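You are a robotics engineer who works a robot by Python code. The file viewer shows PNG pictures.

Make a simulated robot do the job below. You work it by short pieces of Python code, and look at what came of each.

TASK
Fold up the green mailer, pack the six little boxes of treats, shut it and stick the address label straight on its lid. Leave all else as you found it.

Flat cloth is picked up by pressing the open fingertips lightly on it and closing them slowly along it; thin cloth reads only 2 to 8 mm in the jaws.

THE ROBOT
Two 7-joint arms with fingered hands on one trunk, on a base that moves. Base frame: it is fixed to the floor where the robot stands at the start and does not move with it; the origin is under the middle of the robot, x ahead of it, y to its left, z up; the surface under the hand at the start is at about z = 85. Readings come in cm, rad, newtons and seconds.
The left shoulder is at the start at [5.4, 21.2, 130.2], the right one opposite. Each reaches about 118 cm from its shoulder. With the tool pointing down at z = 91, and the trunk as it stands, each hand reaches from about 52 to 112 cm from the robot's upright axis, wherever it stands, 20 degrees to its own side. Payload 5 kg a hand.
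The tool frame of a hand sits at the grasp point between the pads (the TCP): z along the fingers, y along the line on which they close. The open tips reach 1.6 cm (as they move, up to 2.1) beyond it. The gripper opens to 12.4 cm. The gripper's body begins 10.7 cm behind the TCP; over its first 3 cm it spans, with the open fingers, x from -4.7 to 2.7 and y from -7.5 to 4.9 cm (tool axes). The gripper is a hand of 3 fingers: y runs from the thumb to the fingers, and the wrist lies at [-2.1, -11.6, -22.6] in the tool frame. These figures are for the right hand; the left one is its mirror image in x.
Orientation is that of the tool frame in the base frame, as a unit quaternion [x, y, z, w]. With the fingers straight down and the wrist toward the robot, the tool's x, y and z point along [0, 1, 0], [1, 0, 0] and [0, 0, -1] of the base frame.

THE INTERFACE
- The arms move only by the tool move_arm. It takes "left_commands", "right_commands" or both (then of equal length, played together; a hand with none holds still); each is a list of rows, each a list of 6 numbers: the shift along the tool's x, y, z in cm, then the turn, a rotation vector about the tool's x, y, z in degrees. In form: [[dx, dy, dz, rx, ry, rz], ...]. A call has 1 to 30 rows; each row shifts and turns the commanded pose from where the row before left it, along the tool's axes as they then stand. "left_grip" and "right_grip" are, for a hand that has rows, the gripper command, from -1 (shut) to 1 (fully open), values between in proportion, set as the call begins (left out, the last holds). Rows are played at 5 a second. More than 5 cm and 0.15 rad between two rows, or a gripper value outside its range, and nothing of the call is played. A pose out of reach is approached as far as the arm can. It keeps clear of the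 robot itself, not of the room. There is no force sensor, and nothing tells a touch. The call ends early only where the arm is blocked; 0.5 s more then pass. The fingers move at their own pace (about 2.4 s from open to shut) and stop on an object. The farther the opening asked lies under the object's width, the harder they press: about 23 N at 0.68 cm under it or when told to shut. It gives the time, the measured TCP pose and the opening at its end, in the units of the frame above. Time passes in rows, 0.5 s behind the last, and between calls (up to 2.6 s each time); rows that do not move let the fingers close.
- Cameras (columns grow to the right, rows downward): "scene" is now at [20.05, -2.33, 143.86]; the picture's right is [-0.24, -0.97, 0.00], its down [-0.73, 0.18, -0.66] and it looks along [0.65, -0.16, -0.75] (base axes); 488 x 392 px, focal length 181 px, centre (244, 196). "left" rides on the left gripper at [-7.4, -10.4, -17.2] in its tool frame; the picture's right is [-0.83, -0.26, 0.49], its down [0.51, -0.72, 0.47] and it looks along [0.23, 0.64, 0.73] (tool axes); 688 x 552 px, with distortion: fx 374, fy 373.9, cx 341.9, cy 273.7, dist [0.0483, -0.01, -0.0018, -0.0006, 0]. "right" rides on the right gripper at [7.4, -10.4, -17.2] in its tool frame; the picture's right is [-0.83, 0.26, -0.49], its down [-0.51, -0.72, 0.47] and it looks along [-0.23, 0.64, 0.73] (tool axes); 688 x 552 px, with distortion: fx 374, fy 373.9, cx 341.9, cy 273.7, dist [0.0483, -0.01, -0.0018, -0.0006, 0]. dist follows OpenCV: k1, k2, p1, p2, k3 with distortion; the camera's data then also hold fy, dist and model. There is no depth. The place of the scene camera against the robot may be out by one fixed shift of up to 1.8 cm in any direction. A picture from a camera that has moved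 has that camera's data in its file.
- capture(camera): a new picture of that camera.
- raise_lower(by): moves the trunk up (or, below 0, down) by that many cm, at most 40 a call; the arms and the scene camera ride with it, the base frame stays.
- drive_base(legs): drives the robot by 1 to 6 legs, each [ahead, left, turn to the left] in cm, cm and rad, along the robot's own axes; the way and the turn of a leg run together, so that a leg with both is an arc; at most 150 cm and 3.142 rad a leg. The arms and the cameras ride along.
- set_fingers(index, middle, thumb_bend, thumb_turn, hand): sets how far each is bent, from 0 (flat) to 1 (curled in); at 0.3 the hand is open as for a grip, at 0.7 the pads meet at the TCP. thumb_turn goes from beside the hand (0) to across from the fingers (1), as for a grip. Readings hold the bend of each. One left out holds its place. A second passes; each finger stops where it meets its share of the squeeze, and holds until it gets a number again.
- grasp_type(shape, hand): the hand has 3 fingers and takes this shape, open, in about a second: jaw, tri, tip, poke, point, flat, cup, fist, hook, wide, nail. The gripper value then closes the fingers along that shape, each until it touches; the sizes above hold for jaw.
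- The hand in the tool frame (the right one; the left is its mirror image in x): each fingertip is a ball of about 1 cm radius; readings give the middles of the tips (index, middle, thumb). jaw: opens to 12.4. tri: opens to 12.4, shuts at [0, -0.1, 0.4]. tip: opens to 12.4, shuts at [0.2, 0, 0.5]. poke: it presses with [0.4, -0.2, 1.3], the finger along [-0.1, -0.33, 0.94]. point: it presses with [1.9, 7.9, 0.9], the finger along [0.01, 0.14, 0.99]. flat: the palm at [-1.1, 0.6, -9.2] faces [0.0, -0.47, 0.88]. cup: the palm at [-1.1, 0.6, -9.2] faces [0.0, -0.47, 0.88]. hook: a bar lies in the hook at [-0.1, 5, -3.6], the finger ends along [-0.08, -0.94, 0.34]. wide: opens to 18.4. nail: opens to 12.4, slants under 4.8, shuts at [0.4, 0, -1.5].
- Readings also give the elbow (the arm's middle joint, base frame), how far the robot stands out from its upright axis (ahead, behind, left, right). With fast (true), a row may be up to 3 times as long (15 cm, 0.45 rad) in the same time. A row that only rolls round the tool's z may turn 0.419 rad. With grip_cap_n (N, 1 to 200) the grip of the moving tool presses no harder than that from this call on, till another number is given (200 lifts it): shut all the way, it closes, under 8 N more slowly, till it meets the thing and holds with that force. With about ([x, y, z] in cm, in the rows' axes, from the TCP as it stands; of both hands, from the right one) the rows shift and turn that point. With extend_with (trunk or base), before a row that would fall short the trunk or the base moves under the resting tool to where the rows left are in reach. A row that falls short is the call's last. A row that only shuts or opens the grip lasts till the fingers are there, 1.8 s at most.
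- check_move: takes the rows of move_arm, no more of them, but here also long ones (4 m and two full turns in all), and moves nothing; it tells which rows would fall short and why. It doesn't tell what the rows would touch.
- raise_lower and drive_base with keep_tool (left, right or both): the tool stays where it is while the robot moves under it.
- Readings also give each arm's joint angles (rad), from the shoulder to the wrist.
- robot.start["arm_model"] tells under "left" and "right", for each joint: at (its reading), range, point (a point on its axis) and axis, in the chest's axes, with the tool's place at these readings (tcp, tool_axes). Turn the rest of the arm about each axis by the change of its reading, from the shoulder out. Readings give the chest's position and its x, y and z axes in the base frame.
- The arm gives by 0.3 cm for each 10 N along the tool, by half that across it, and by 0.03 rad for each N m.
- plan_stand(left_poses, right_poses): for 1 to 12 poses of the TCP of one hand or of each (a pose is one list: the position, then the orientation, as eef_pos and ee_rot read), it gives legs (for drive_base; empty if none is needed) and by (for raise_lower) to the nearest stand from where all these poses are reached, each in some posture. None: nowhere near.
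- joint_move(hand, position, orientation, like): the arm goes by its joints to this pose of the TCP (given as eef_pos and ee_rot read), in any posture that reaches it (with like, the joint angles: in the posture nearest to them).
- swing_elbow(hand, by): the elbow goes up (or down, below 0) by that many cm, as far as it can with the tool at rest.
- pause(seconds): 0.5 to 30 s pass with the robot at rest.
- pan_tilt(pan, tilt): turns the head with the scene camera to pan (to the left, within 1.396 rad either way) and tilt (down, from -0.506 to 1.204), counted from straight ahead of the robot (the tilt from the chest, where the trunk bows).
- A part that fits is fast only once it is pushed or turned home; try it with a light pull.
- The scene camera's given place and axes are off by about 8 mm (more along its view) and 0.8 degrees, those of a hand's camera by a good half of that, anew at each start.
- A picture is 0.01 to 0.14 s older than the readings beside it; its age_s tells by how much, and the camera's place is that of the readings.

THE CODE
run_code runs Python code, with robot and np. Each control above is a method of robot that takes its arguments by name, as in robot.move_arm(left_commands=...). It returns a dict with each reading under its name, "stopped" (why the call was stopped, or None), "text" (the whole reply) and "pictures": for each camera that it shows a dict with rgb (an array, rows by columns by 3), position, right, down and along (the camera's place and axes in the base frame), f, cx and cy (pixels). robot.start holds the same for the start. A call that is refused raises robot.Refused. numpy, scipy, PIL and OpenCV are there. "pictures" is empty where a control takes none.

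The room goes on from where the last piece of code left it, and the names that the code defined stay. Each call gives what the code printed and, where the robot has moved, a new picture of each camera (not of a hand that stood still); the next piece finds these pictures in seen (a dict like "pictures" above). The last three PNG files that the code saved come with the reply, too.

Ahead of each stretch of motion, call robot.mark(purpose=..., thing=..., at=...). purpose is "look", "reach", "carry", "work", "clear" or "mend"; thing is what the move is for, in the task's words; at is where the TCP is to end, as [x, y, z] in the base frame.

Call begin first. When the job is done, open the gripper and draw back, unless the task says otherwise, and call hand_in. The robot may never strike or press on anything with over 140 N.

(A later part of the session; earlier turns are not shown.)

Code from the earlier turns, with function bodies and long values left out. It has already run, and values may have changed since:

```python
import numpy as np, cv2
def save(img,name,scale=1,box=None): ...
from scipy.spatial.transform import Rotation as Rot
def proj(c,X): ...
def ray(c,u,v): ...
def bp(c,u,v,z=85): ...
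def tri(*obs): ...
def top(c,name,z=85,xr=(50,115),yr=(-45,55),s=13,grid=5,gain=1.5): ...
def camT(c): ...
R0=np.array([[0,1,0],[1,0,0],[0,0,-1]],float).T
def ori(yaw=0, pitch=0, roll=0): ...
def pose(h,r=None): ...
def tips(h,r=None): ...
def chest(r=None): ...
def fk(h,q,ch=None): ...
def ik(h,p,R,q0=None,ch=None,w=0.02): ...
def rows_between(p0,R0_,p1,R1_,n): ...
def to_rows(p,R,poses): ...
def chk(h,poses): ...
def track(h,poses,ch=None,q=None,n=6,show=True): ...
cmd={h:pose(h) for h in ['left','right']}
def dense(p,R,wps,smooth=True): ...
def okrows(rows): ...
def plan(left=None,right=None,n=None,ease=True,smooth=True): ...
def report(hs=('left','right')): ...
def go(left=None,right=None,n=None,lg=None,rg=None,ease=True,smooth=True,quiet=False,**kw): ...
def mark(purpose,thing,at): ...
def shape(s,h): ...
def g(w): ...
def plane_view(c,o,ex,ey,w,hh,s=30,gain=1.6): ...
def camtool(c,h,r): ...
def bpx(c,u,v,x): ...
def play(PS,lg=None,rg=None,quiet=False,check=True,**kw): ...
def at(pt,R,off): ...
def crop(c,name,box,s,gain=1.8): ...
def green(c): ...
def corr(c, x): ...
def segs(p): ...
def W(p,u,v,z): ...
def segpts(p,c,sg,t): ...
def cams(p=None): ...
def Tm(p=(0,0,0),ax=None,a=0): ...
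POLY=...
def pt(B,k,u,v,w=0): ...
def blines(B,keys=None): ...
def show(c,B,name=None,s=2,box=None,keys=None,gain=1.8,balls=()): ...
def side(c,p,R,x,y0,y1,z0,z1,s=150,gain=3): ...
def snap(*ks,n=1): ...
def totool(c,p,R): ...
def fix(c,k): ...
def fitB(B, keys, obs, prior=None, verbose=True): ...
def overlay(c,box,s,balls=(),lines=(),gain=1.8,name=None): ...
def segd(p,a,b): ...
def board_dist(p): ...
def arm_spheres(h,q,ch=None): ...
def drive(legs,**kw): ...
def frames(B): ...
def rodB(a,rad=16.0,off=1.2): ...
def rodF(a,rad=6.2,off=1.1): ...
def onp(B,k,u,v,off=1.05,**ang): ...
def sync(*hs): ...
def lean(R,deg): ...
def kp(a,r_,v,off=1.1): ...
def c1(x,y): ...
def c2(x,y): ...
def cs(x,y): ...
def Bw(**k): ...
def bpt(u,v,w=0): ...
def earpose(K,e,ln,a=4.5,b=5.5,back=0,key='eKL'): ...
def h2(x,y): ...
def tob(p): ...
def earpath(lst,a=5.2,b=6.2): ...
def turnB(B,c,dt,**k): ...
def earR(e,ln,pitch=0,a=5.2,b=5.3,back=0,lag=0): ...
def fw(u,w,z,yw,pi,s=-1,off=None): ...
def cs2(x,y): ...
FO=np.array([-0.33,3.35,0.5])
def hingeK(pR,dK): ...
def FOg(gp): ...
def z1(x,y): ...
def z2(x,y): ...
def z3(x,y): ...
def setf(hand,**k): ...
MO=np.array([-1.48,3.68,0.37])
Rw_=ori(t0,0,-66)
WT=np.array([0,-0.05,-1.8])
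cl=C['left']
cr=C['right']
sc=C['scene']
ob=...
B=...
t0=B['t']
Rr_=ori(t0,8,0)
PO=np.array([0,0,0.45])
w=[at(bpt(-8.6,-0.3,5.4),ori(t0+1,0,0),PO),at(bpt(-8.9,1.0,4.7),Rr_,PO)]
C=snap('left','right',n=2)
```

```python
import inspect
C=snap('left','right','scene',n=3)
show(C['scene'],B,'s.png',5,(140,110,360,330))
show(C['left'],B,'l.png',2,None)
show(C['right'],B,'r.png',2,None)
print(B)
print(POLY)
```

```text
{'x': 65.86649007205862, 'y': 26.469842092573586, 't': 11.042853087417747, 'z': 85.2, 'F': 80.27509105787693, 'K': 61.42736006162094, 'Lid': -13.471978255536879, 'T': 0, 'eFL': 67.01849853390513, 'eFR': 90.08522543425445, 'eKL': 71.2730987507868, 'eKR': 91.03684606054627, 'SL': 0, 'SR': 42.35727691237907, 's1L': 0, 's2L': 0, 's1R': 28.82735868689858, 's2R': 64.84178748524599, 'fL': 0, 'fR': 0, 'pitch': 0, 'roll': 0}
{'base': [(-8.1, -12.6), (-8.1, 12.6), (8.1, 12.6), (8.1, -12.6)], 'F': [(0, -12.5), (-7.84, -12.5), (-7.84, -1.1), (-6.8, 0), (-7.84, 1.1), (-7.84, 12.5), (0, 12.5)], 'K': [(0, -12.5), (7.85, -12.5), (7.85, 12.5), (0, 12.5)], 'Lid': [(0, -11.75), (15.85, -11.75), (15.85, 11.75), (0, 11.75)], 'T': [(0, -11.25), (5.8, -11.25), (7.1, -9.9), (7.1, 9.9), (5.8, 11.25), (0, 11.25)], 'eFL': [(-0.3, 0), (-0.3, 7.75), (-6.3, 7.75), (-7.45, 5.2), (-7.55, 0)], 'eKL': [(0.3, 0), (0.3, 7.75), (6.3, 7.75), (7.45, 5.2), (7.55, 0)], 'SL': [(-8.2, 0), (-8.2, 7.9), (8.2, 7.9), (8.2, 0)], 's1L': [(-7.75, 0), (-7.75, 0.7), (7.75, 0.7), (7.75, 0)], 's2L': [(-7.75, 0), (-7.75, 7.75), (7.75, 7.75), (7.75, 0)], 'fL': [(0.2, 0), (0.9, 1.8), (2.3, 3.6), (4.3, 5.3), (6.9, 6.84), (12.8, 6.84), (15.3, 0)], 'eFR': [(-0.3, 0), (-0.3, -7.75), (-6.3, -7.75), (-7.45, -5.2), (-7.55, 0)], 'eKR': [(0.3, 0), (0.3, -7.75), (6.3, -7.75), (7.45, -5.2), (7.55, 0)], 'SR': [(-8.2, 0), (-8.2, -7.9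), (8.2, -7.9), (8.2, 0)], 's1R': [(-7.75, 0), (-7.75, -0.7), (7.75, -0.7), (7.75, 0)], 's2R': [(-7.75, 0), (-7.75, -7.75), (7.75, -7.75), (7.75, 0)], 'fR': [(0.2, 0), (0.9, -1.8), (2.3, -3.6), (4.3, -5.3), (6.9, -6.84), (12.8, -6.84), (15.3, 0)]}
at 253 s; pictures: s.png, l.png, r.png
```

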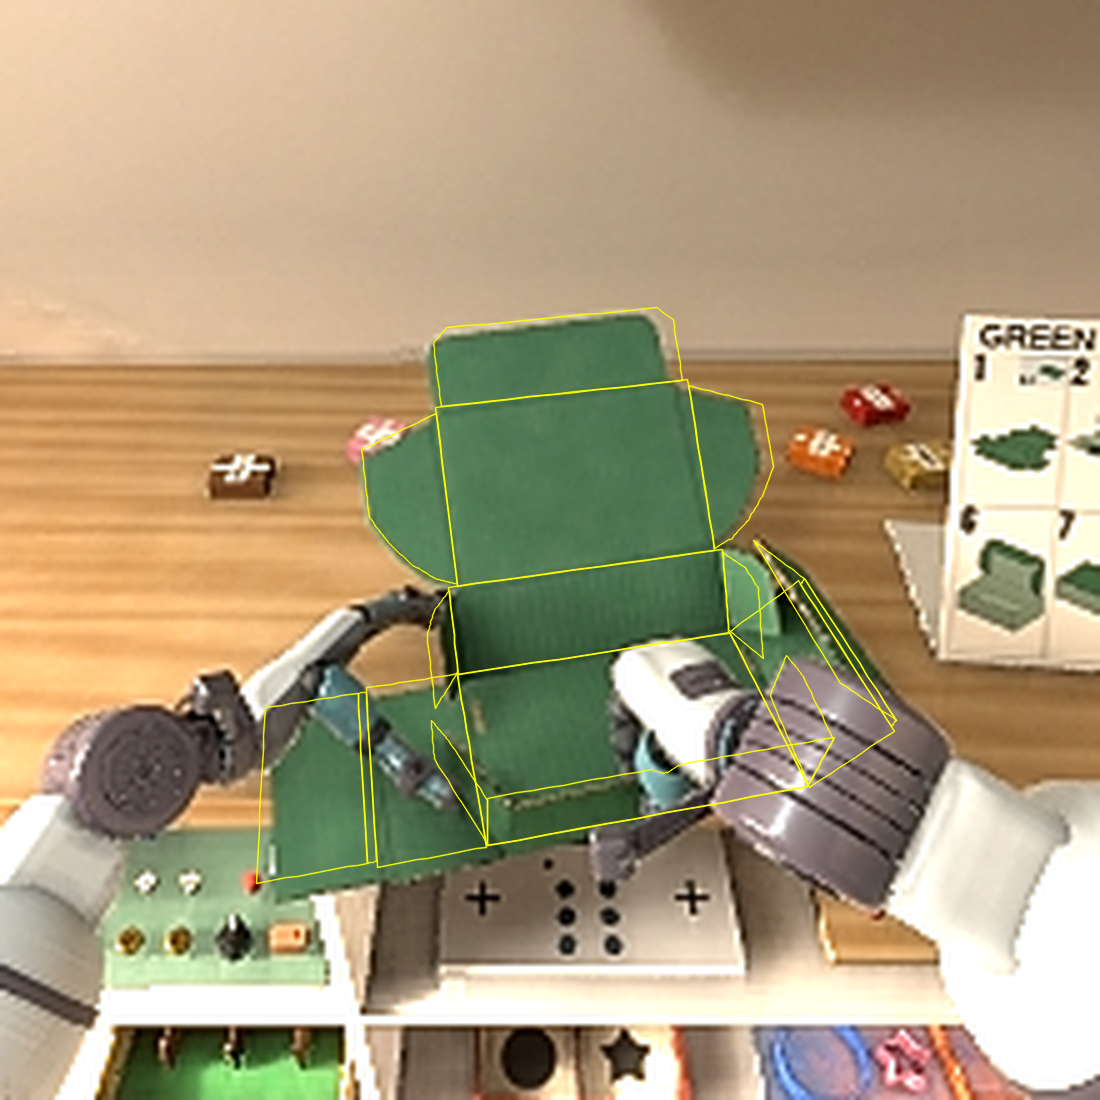

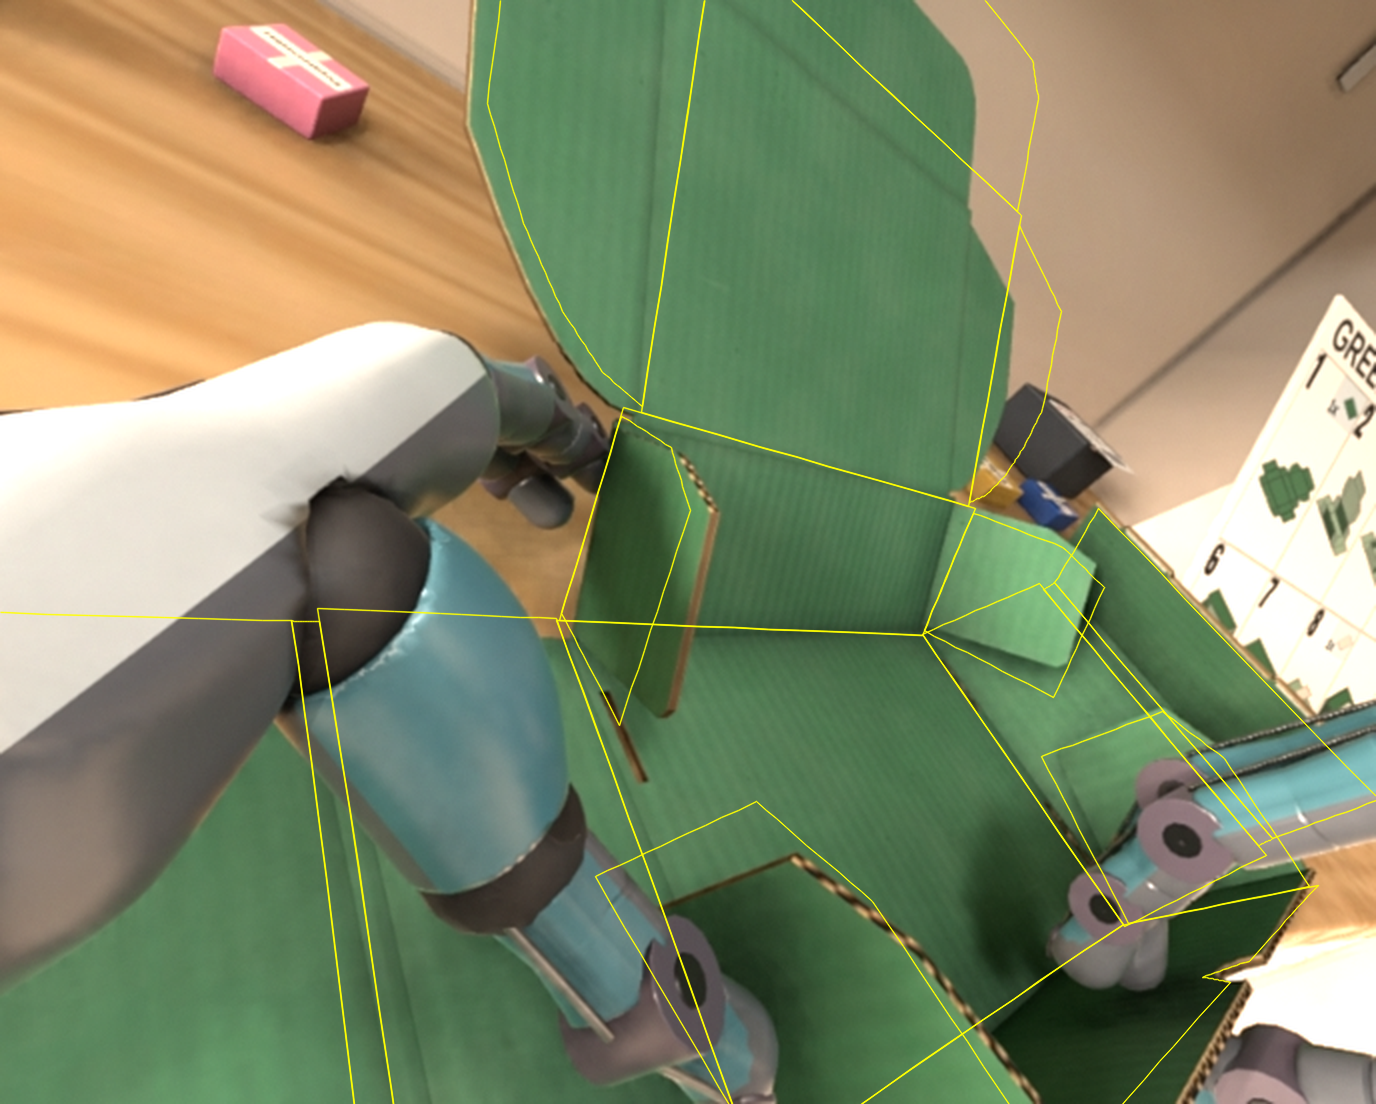

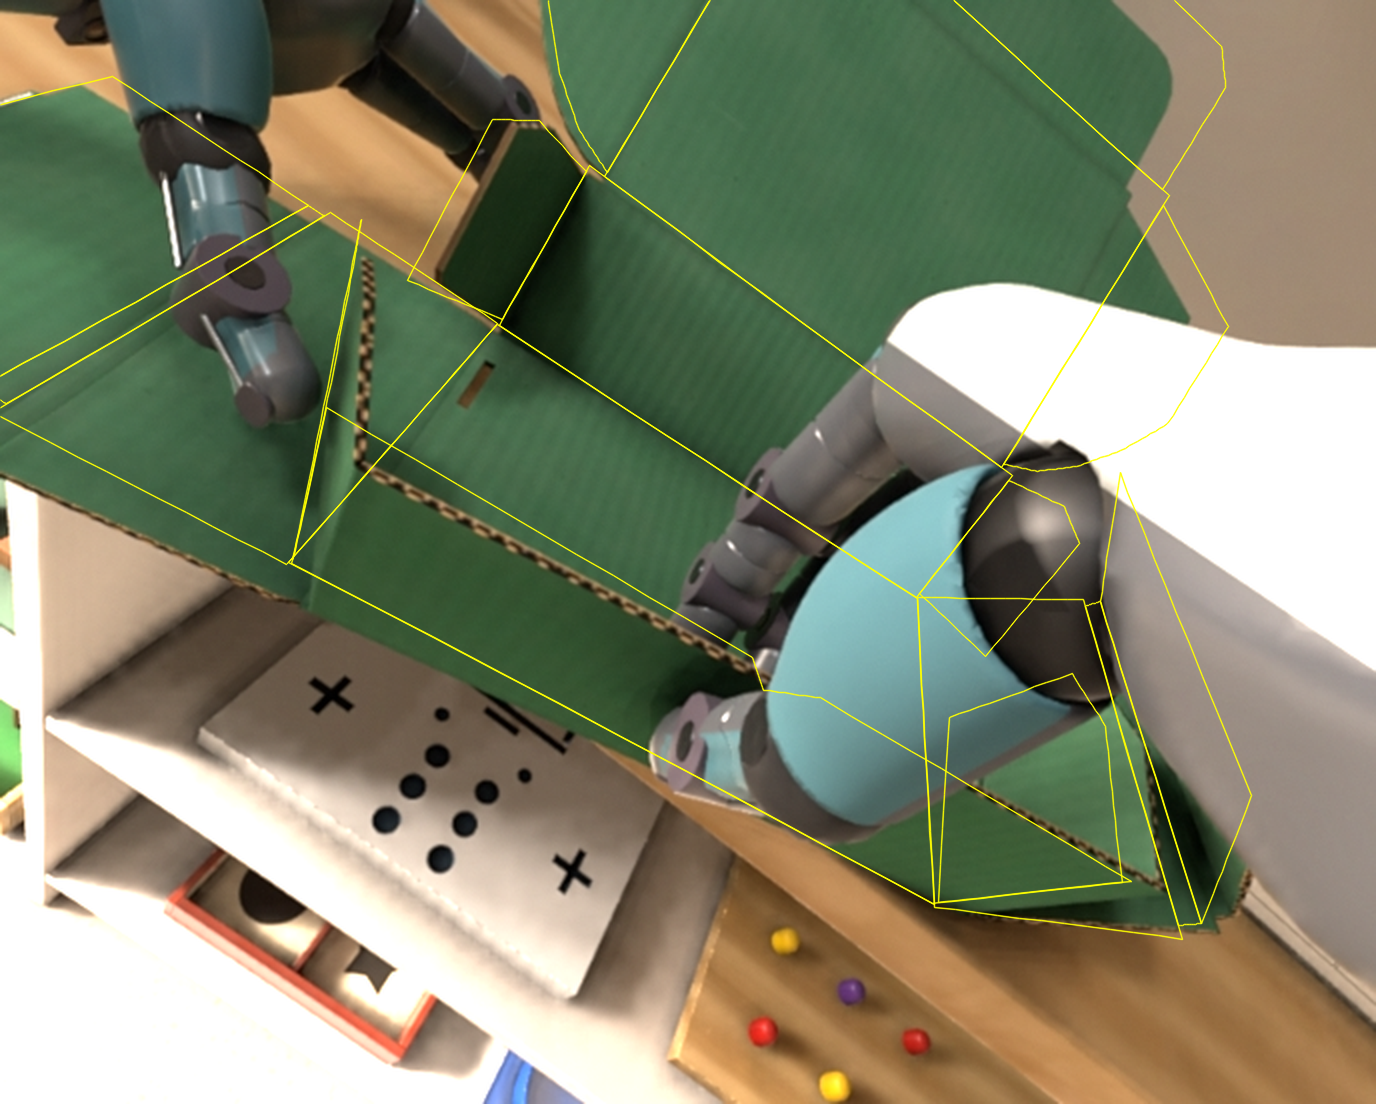

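```python
r=robot.capture(camera='right'); print({k:v for k,v in r.items() if k not in('pictures','text')})
crop(C['left'],'l.png',(0,0,688,552),2,1.8)
crop(C['right'],'r.png',(0,0,688,552),2,1.8)
crop(C['scene'],'s.png',(140,110,360,330),5,1.5)
```

```text
{'stopped': None, 'taken': ''}
at 253 s; pictures: l.png, r.png, s.png
```

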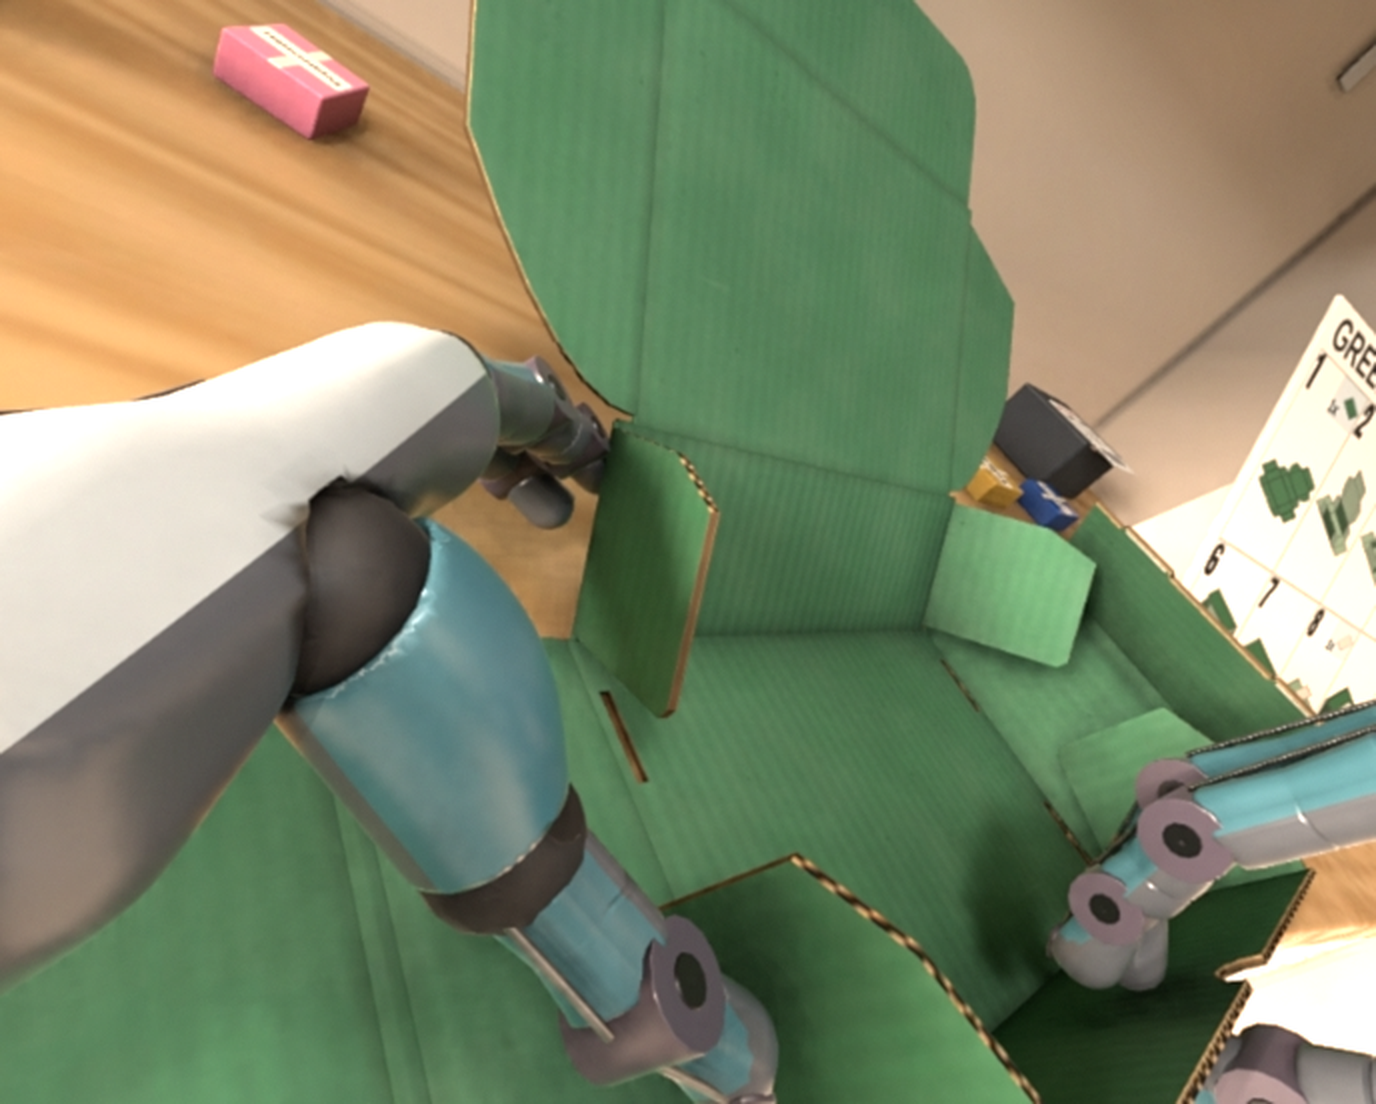

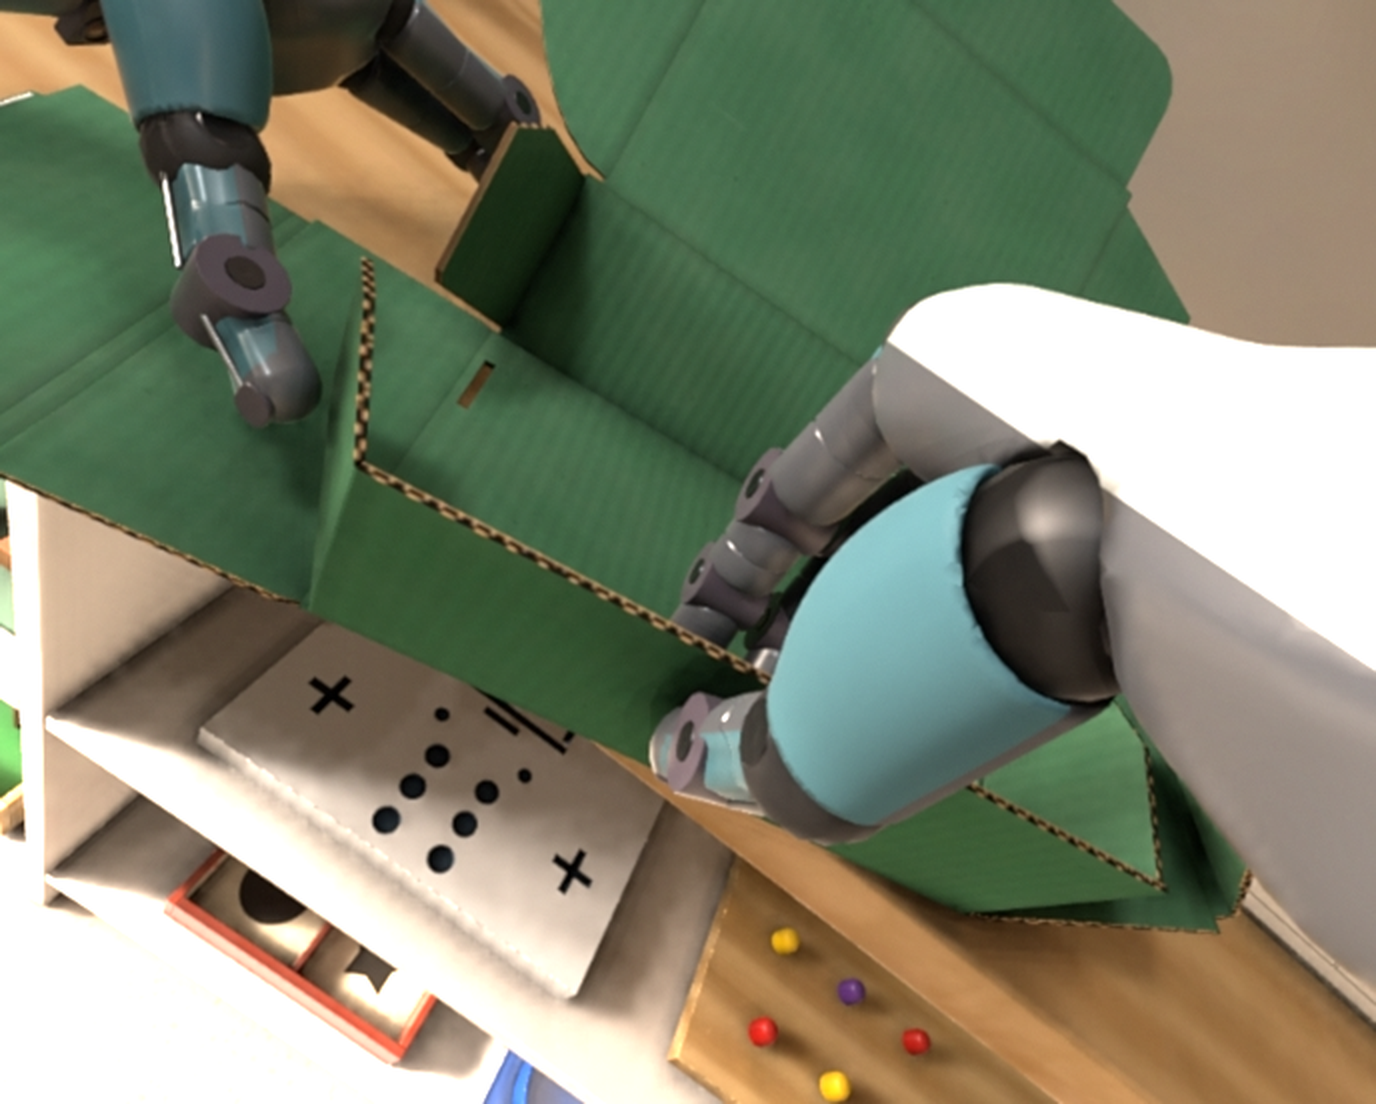

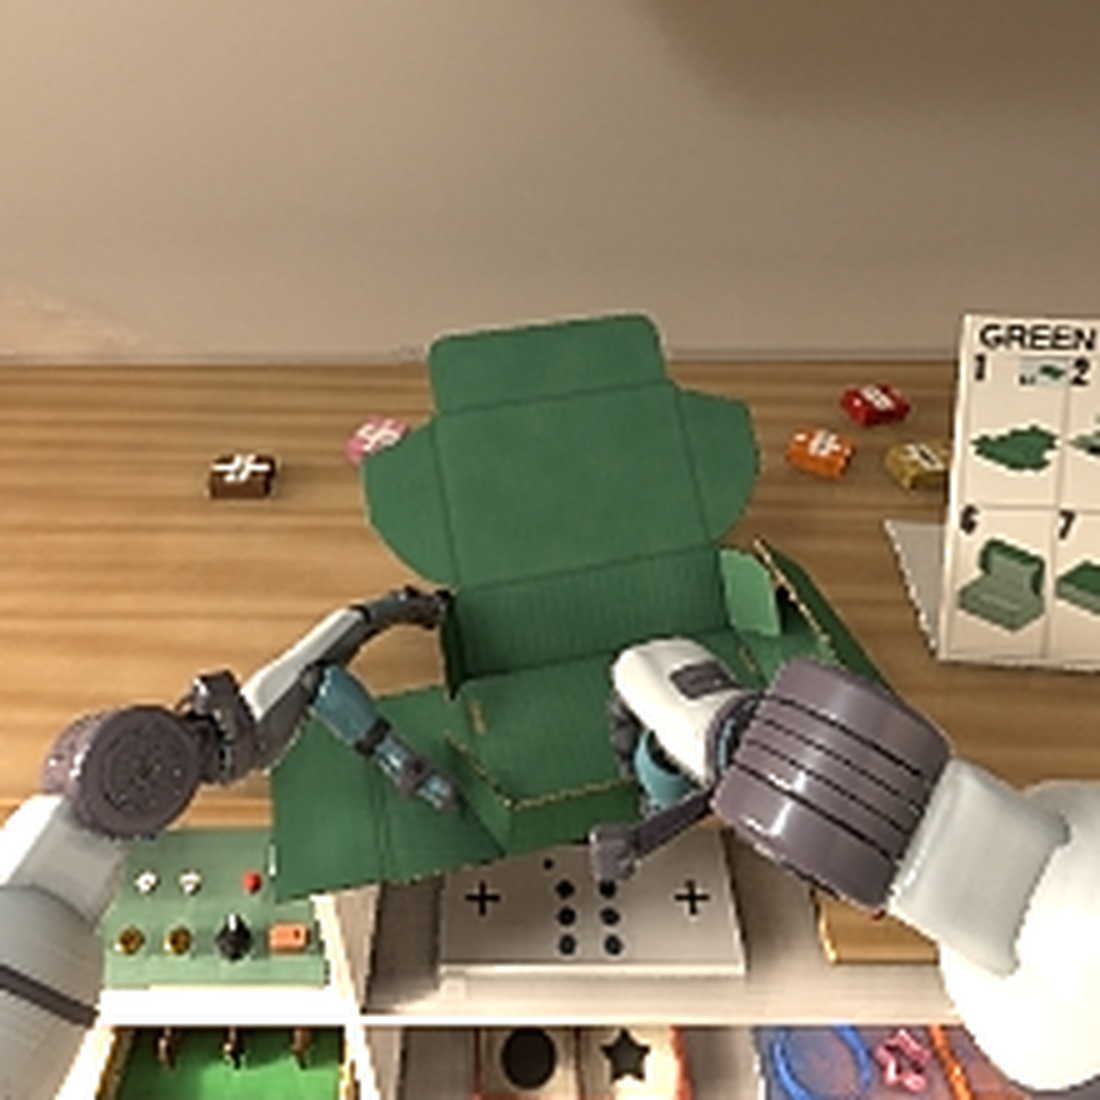

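```python
cl,cr=C['left'],C['right']
ob=[(cl,'base',8.1,12.6,*h2(576,638)),(cl,'base',8.1,-12.6,*h2(926,628)),(cl,'Lid',0,-11.75,*h2(950,493)),(cl,'Lid',0,11.75,*h2(635,416)),(cl,'Lid',15.85,-11.75,*h2(970,212)),
(cl,'eKL',6.3,7.75,*h2(716,512)),(cl,'eKL',0.3,7.75,*h2(668,714)),(cl,'eKL',7.45,5.2,*h2(682,452)),(cl,'eKR',6.3,-7.75,*h2(1094,566)),(cl,'eKR',0.3,-7.75,*h2(1062,666)),
(cl,'eFL',-6.3,7.75,*h2(795,855)),(cl,'F',-7.84,-12.5,*h2(1312,872)),(cl,'s2R',7.75,-7.75,*h2(1096,505)),(cl,'eFR',-6.3,-7.75,*h2(1165,710)),
(cr,'base',8.1,12.6,*h2(502,330)),(cr,'base',-8.1,12.6,*h2(305,605)),(cr,'F',-7.84,12.5,*h2(360,463)),(cr,'F',-7.84,-12.5,*h2(1163,888)),(cr,'eFL',-6.3,7.75,*h2(367,258)),
(cr,'eKL',0.3,7.75,*h2(439,275)),(cr,'eKL',6.3,7.75,*h2(512,124)),(cr,'Lid',15.85,-11.75,*h2(1130,197)),(cr,'Lid',0,11.75,*h2(605,178)),(cr,'SR',-8.2,-7.9,*h2(1217,930)),(cr,'SL',8.2,7.9,*h2(318,221))]
B=fitB(B,['x','y','t','F','K','Lid','eKL','eFL','eKR','eFR','SR','s2R'],ob)
show(cl,B,'l.png',2);show(cr,B,'r.png',2)
print([tob(t) for t in tips('left')],[tob(t) for t in tips('right')])
for k,u,v in [('SR',8.2,-7.9),('s2R',7.75,-7.75),('fR',9,-6.84),('SL',-8.2,0),('s2L',-7.75,7.75)]: print(k,pt(B,k,u,v),board_dist(pt(B,k,u,v)))
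```

```text
{'x': 65.72, 'y': 25.67, 't': 13.94, 'F': 80.51, 'K': 54.02, 'Lid': -10.31, 'eKL': 72.59, 'eFL': 65.39, 'eKR': 89.37, 'eFR': 86.38, 'SR': 44.72, 's2R': 64.31} res [-1.1  2.4 -1.5  1.5  0.2  2.7  0.7  4.9  3.1  1.6  0.4 -5.6  0.1  5.7  0.4 -2.6  0.5 -3.5  0.1  3.5  3.7 -1.6  1.7 -1.1 -0.5 -1.2 -0.1 -3.1 -2.7
  4.1  2.3 -0.5  0.1 -0.4 -2.7 -1.  -1.6 -3.4 -4.8  3.8  1.7 -1.7 -0.8  2.3 -1.7  5.8 -7.4 -0.3  1.8  3.9]
[array([12.62, 11.78,  3.99]), array([12.91, 12.75,  1.78]), array([-4.34, 16.06,  3.45])] [array([-6.18,  2.8 ,  5.14]), array([-7.04,  0.41,  5.14]), array([-11.05,   2.25,   4.57])]
SR [78.07  9.97 90.76] 12.410844796824328
s2R [76.29 15.24 96.63] 18.073956673249892
fR [88.85 12.26 97.77] 16.76189026857291
SL [54.73 35.92 85.2 ] 42.09485839310182
s2L [51.22 51.9  85.2 ] 58.1312203070665
at 253 s; pictures: l.png, r.png
```

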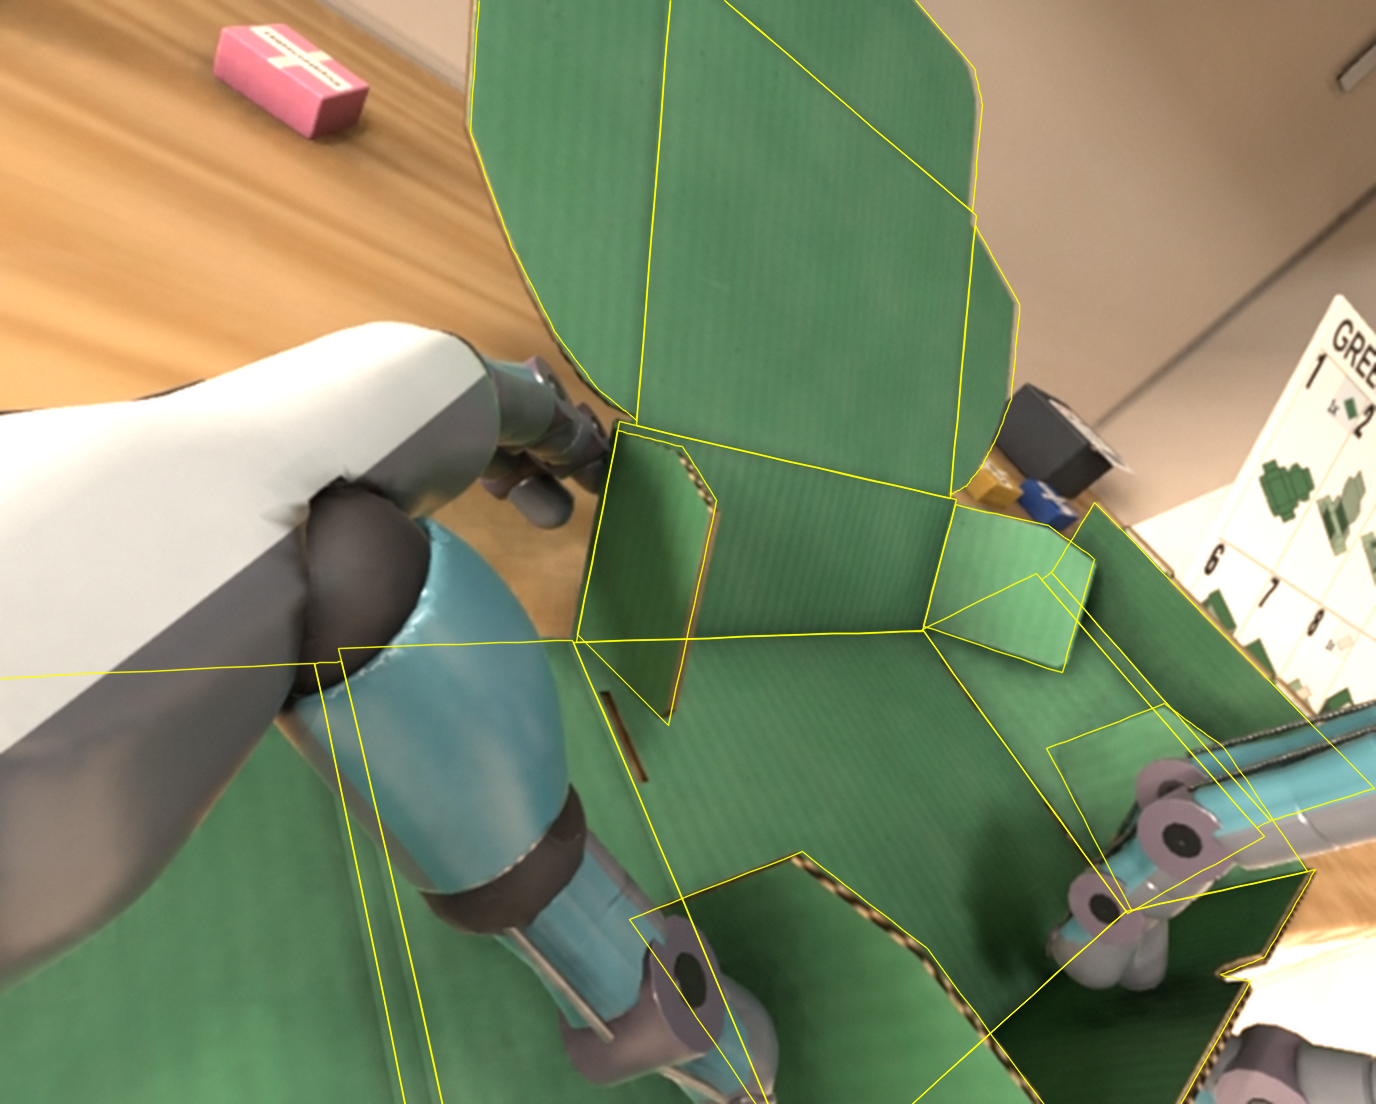

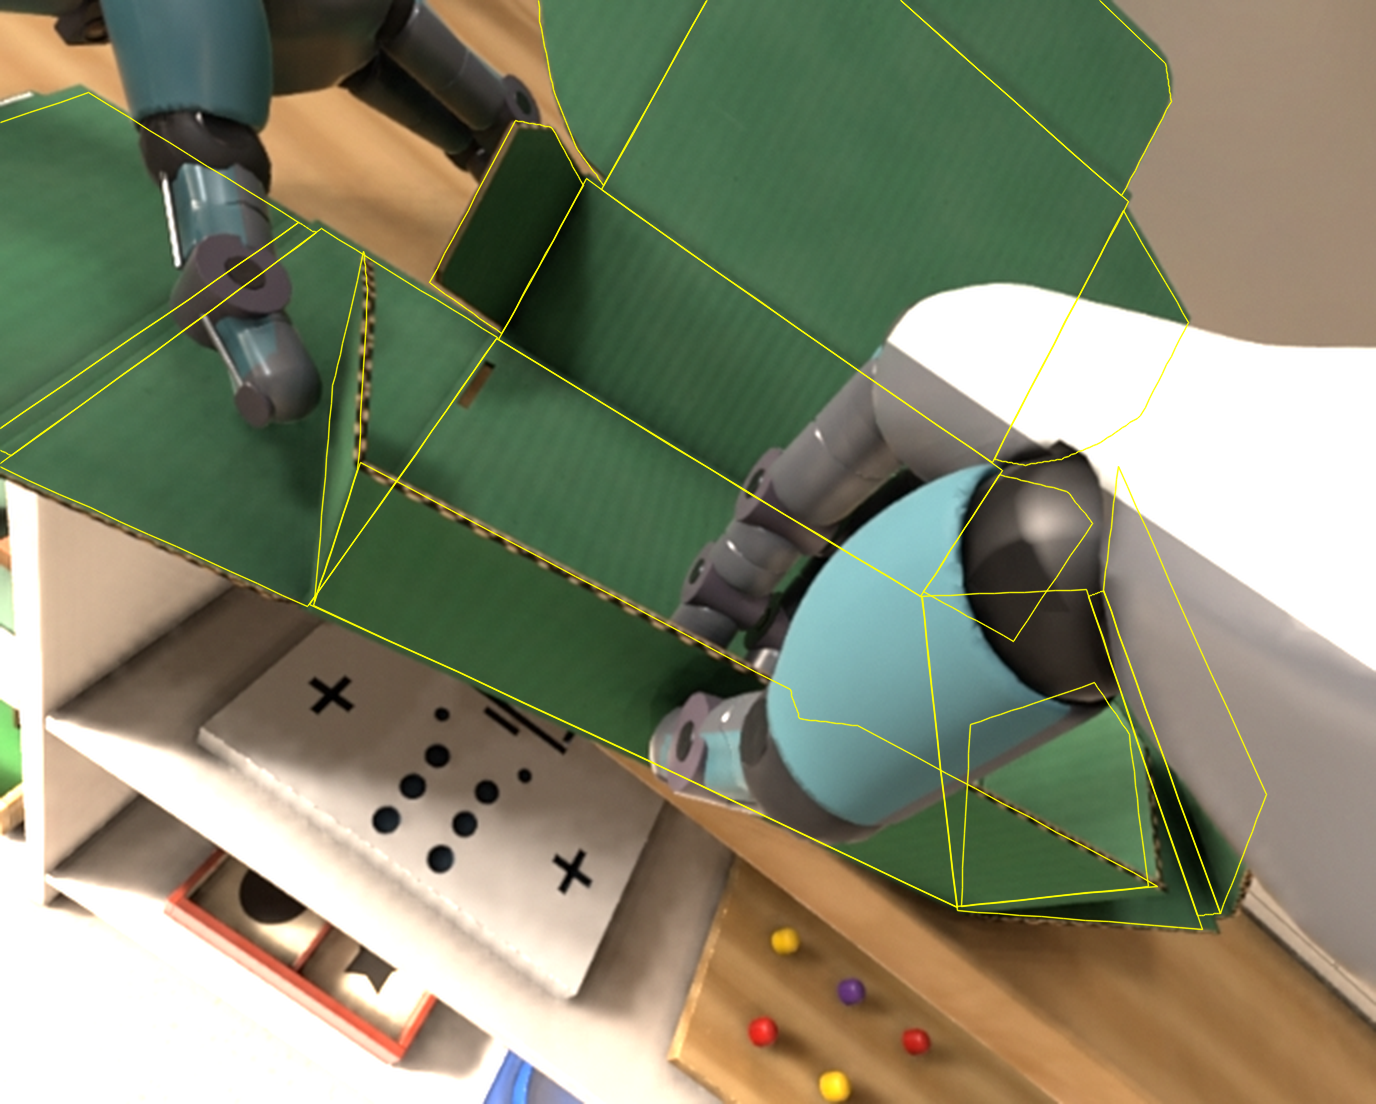

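```python
def ang(R):
    # yaw,pitch,roll from R
    M=R@R0.T; a=Rot.from_matrix(M).as_euler('ZXY',degrees=True); return np.round([a[0],-a[2],a[1]],1)
for nm in ('app','lift','roll','z1','z2','z3','L0','L1','L2','Lc','lw'):
    v=globals()[nm]
    if isinstance(v,tuple): v=[v]
    try: print(nm,[(np.round(p,1).tolist(),ang(R).tolist()) for p,R in v])
    except Exception as e: print(nm,v)
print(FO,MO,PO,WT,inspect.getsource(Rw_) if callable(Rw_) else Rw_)
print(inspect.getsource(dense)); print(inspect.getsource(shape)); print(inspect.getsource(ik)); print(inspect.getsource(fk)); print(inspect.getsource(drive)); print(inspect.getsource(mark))
```

```text
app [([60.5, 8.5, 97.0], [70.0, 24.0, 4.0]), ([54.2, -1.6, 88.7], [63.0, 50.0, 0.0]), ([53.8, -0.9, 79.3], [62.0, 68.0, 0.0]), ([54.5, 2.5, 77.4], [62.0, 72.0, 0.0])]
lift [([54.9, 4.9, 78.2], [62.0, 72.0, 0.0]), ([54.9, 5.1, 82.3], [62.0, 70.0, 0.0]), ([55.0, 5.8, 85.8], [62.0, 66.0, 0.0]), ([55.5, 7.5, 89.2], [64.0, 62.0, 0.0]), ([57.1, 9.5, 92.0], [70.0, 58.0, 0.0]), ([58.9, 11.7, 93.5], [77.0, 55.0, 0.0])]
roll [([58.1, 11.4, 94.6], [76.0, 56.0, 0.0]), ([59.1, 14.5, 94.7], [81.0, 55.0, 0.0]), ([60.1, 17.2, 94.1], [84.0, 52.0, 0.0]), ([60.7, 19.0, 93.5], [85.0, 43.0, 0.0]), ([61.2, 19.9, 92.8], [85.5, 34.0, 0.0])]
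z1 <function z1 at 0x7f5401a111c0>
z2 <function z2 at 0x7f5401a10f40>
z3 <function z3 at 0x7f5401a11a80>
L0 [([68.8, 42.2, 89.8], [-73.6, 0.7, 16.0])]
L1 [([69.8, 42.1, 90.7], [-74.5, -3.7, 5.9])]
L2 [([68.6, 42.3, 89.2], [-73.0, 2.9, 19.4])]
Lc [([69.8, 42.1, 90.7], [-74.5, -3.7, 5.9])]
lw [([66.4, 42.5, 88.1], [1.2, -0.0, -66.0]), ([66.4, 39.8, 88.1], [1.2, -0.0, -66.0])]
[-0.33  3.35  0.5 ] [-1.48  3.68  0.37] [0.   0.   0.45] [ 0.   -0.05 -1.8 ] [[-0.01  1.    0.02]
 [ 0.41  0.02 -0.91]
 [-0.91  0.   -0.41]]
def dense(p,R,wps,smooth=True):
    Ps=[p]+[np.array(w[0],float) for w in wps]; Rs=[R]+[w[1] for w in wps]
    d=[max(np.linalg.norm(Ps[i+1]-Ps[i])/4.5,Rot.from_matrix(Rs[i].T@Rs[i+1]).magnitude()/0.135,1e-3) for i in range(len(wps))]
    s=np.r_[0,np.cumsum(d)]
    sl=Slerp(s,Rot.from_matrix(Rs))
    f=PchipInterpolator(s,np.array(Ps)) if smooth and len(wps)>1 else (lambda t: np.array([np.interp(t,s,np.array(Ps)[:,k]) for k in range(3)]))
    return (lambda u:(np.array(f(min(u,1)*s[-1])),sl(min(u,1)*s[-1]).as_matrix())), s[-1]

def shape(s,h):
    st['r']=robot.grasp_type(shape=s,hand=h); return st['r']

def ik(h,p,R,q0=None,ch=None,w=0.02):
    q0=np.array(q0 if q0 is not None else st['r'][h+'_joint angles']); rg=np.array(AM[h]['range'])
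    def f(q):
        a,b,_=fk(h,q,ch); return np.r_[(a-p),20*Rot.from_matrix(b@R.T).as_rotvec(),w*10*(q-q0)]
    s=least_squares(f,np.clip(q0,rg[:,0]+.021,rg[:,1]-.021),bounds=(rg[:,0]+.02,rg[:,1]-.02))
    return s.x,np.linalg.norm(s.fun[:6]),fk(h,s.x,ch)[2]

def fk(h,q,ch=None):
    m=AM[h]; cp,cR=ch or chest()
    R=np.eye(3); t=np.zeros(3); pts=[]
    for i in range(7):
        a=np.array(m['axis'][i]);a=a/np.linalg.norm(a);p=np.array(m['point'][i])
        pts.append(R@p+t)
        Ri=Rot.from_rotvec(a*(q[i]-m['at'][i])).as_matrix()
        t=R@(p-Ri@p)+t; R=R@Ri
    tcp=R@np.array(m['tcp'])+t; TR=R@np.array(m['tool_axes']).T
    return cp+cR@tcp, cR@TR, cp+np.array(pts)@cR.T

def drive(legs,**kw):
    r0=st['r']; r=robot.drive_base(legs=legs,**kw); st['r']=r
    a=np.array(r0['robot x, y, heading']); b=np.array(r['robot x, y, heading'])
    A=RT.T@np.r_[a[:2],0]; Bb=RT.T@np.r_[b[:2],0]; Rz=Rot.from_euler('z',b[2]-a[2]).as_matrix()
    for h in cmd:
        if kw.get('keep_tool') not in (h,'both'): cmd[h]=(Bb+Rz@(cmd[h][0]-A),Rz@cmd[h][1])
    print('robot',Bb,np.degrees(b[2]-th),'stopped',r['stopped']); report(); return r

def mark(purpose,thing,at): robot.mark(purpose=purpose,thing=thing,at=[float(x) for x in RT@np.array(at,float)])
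at 253 s; pictures: none, as the robot has not moved
```

```python
def hingeF(pR,dF):
    M=frames(B)['base']; c=bpt(-8.1,0,0); ax=M[:3,1]
    Q=Rot.from_rotvec(np.radians(dF)*ax).as_matrix()
    return c+Q@(pR[0]-c),Q@pR[1]
IW=np.array([-0.83,10.09,-1.87]); TW=np.array([0,-10.36,-1.91]); MW=np.array([1.61,10.28,-1.73])
def lwide(u,v,z,yr,ro=-66): return at(bpt(u,v,z),ori(B['t']+yr,0,ro),IW)
La=[lwide(13.3,11.6,4.3,-13),lwide(12.4,10.9,4.3,-12),lwide(10.0,10.9,4.3,-11)]
for p,R in La: print(p,[tob(p+R@o).round(1) for o in (IW,MW,TW)])
Ra=[hingeF(cmd['right'],9)]
print(Ra[0][0],ang(Ra[0][1]))
track('left',La); track('right',Ra)
mark('work','back wall of the green mailer',La[-1][0])
go(left=La,right=Ra,n=9,lg=1)
C=snap('left','right','scene',n=2)
Bq=Bw(F=89,K=80)
show(C['left'],Bq,'l.png',2);show(C['right'],Bq,'r.png',2)
```

```text
[65.77 38.59 87.98] [array([13.3, 11.6,  4.3]), array([13.7, 12.4,  2. ]), array([-6.5, 16.6,  3.6])]
[65.09 37.52 87.98] [array([12.4, 10.9,  4.3]), array([12.8, 11.7,  2. ]), array([-7.5, 15.5,  3.6])]
[62.79 36.77 87.98] [array([10. , 10.9,  4.3]), array([10.4, 11.7,  2. ]), array([-10. ,  15.2,   3.6])]
[57.67 25.93 90.36] [11.1 -1.  -0.5]
left [65.77 38.59 87.98] err 0.00 q [ 0.53  0.44 -0.32  1.82  1.17 -0.74  0.6 ] elbow [12.94 75.09 87.51] wrist [53.84 59.87 95.2 ]
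left [65.09 37.52 87.98] err 0.00 q [ 0.51  0.42 -0.32  1.85  1.11 -0.73  0.64] elbow [12.18 74.28 86.97] wrist [52.79 58.59 95.2 ]
left [62.79 36.77 87.98] err 0.00 q [ 0.45  0.41 -0.31  1.91  1.04 -0.73  0.69] elbow [ 9.88 73.89 86.36] wrist [50.13 57.62 95.21]
right [57.67 25.93 90.36] err 0.00 q [ 0.92  0.67 -0.81  2.21  0.45 -1.56  0.83] elbow [ 26.2  -14.29  98.25] wrist [ 47.06  21.86 113.11]
rows 9
left p [62.9  36.66 88.27] dev [ 0.1  -0.11  0.29] rot [-0.07 -0.13  0.01] gap 18.36 wide elbow [ 9.69 73.65 86.44] 
   tips [[72.99, 38.55, 89.84], [72.98, 39.52, 87.54], [52.47, 37.86, 88.99]] tool [[-0.86, 10.18, -1.87], [1.63, 10.21, -1.83], [0.02, -10.35, -1.88]] 
   q [0.456, 0.417, -0.312, 1.918, 1.042, -0.728, 0.7]
right p [57.66 25.8  90.41] dev [-0.01 -0.13  0.05] rot [-0.06  0.2   0.36] gap 0.06 jaw elbow [ 26.34 -14.4   98.28] 
   tips [[58.02, 26.71, 90.05], [58.59, 24.44, 89.95], [56.45, 25.49, 90.11]] tool [[0.82, 0.54, 0.34], [-1.51, 0.65, 0.46], [-0.06, -1.24, 0.33]] 
   q [0.932, 0.677, -0.819, 2.21, 0.457, -1.553, 0.827]
at 256 s; pictures: scene, right, left, l.png, r.png
```

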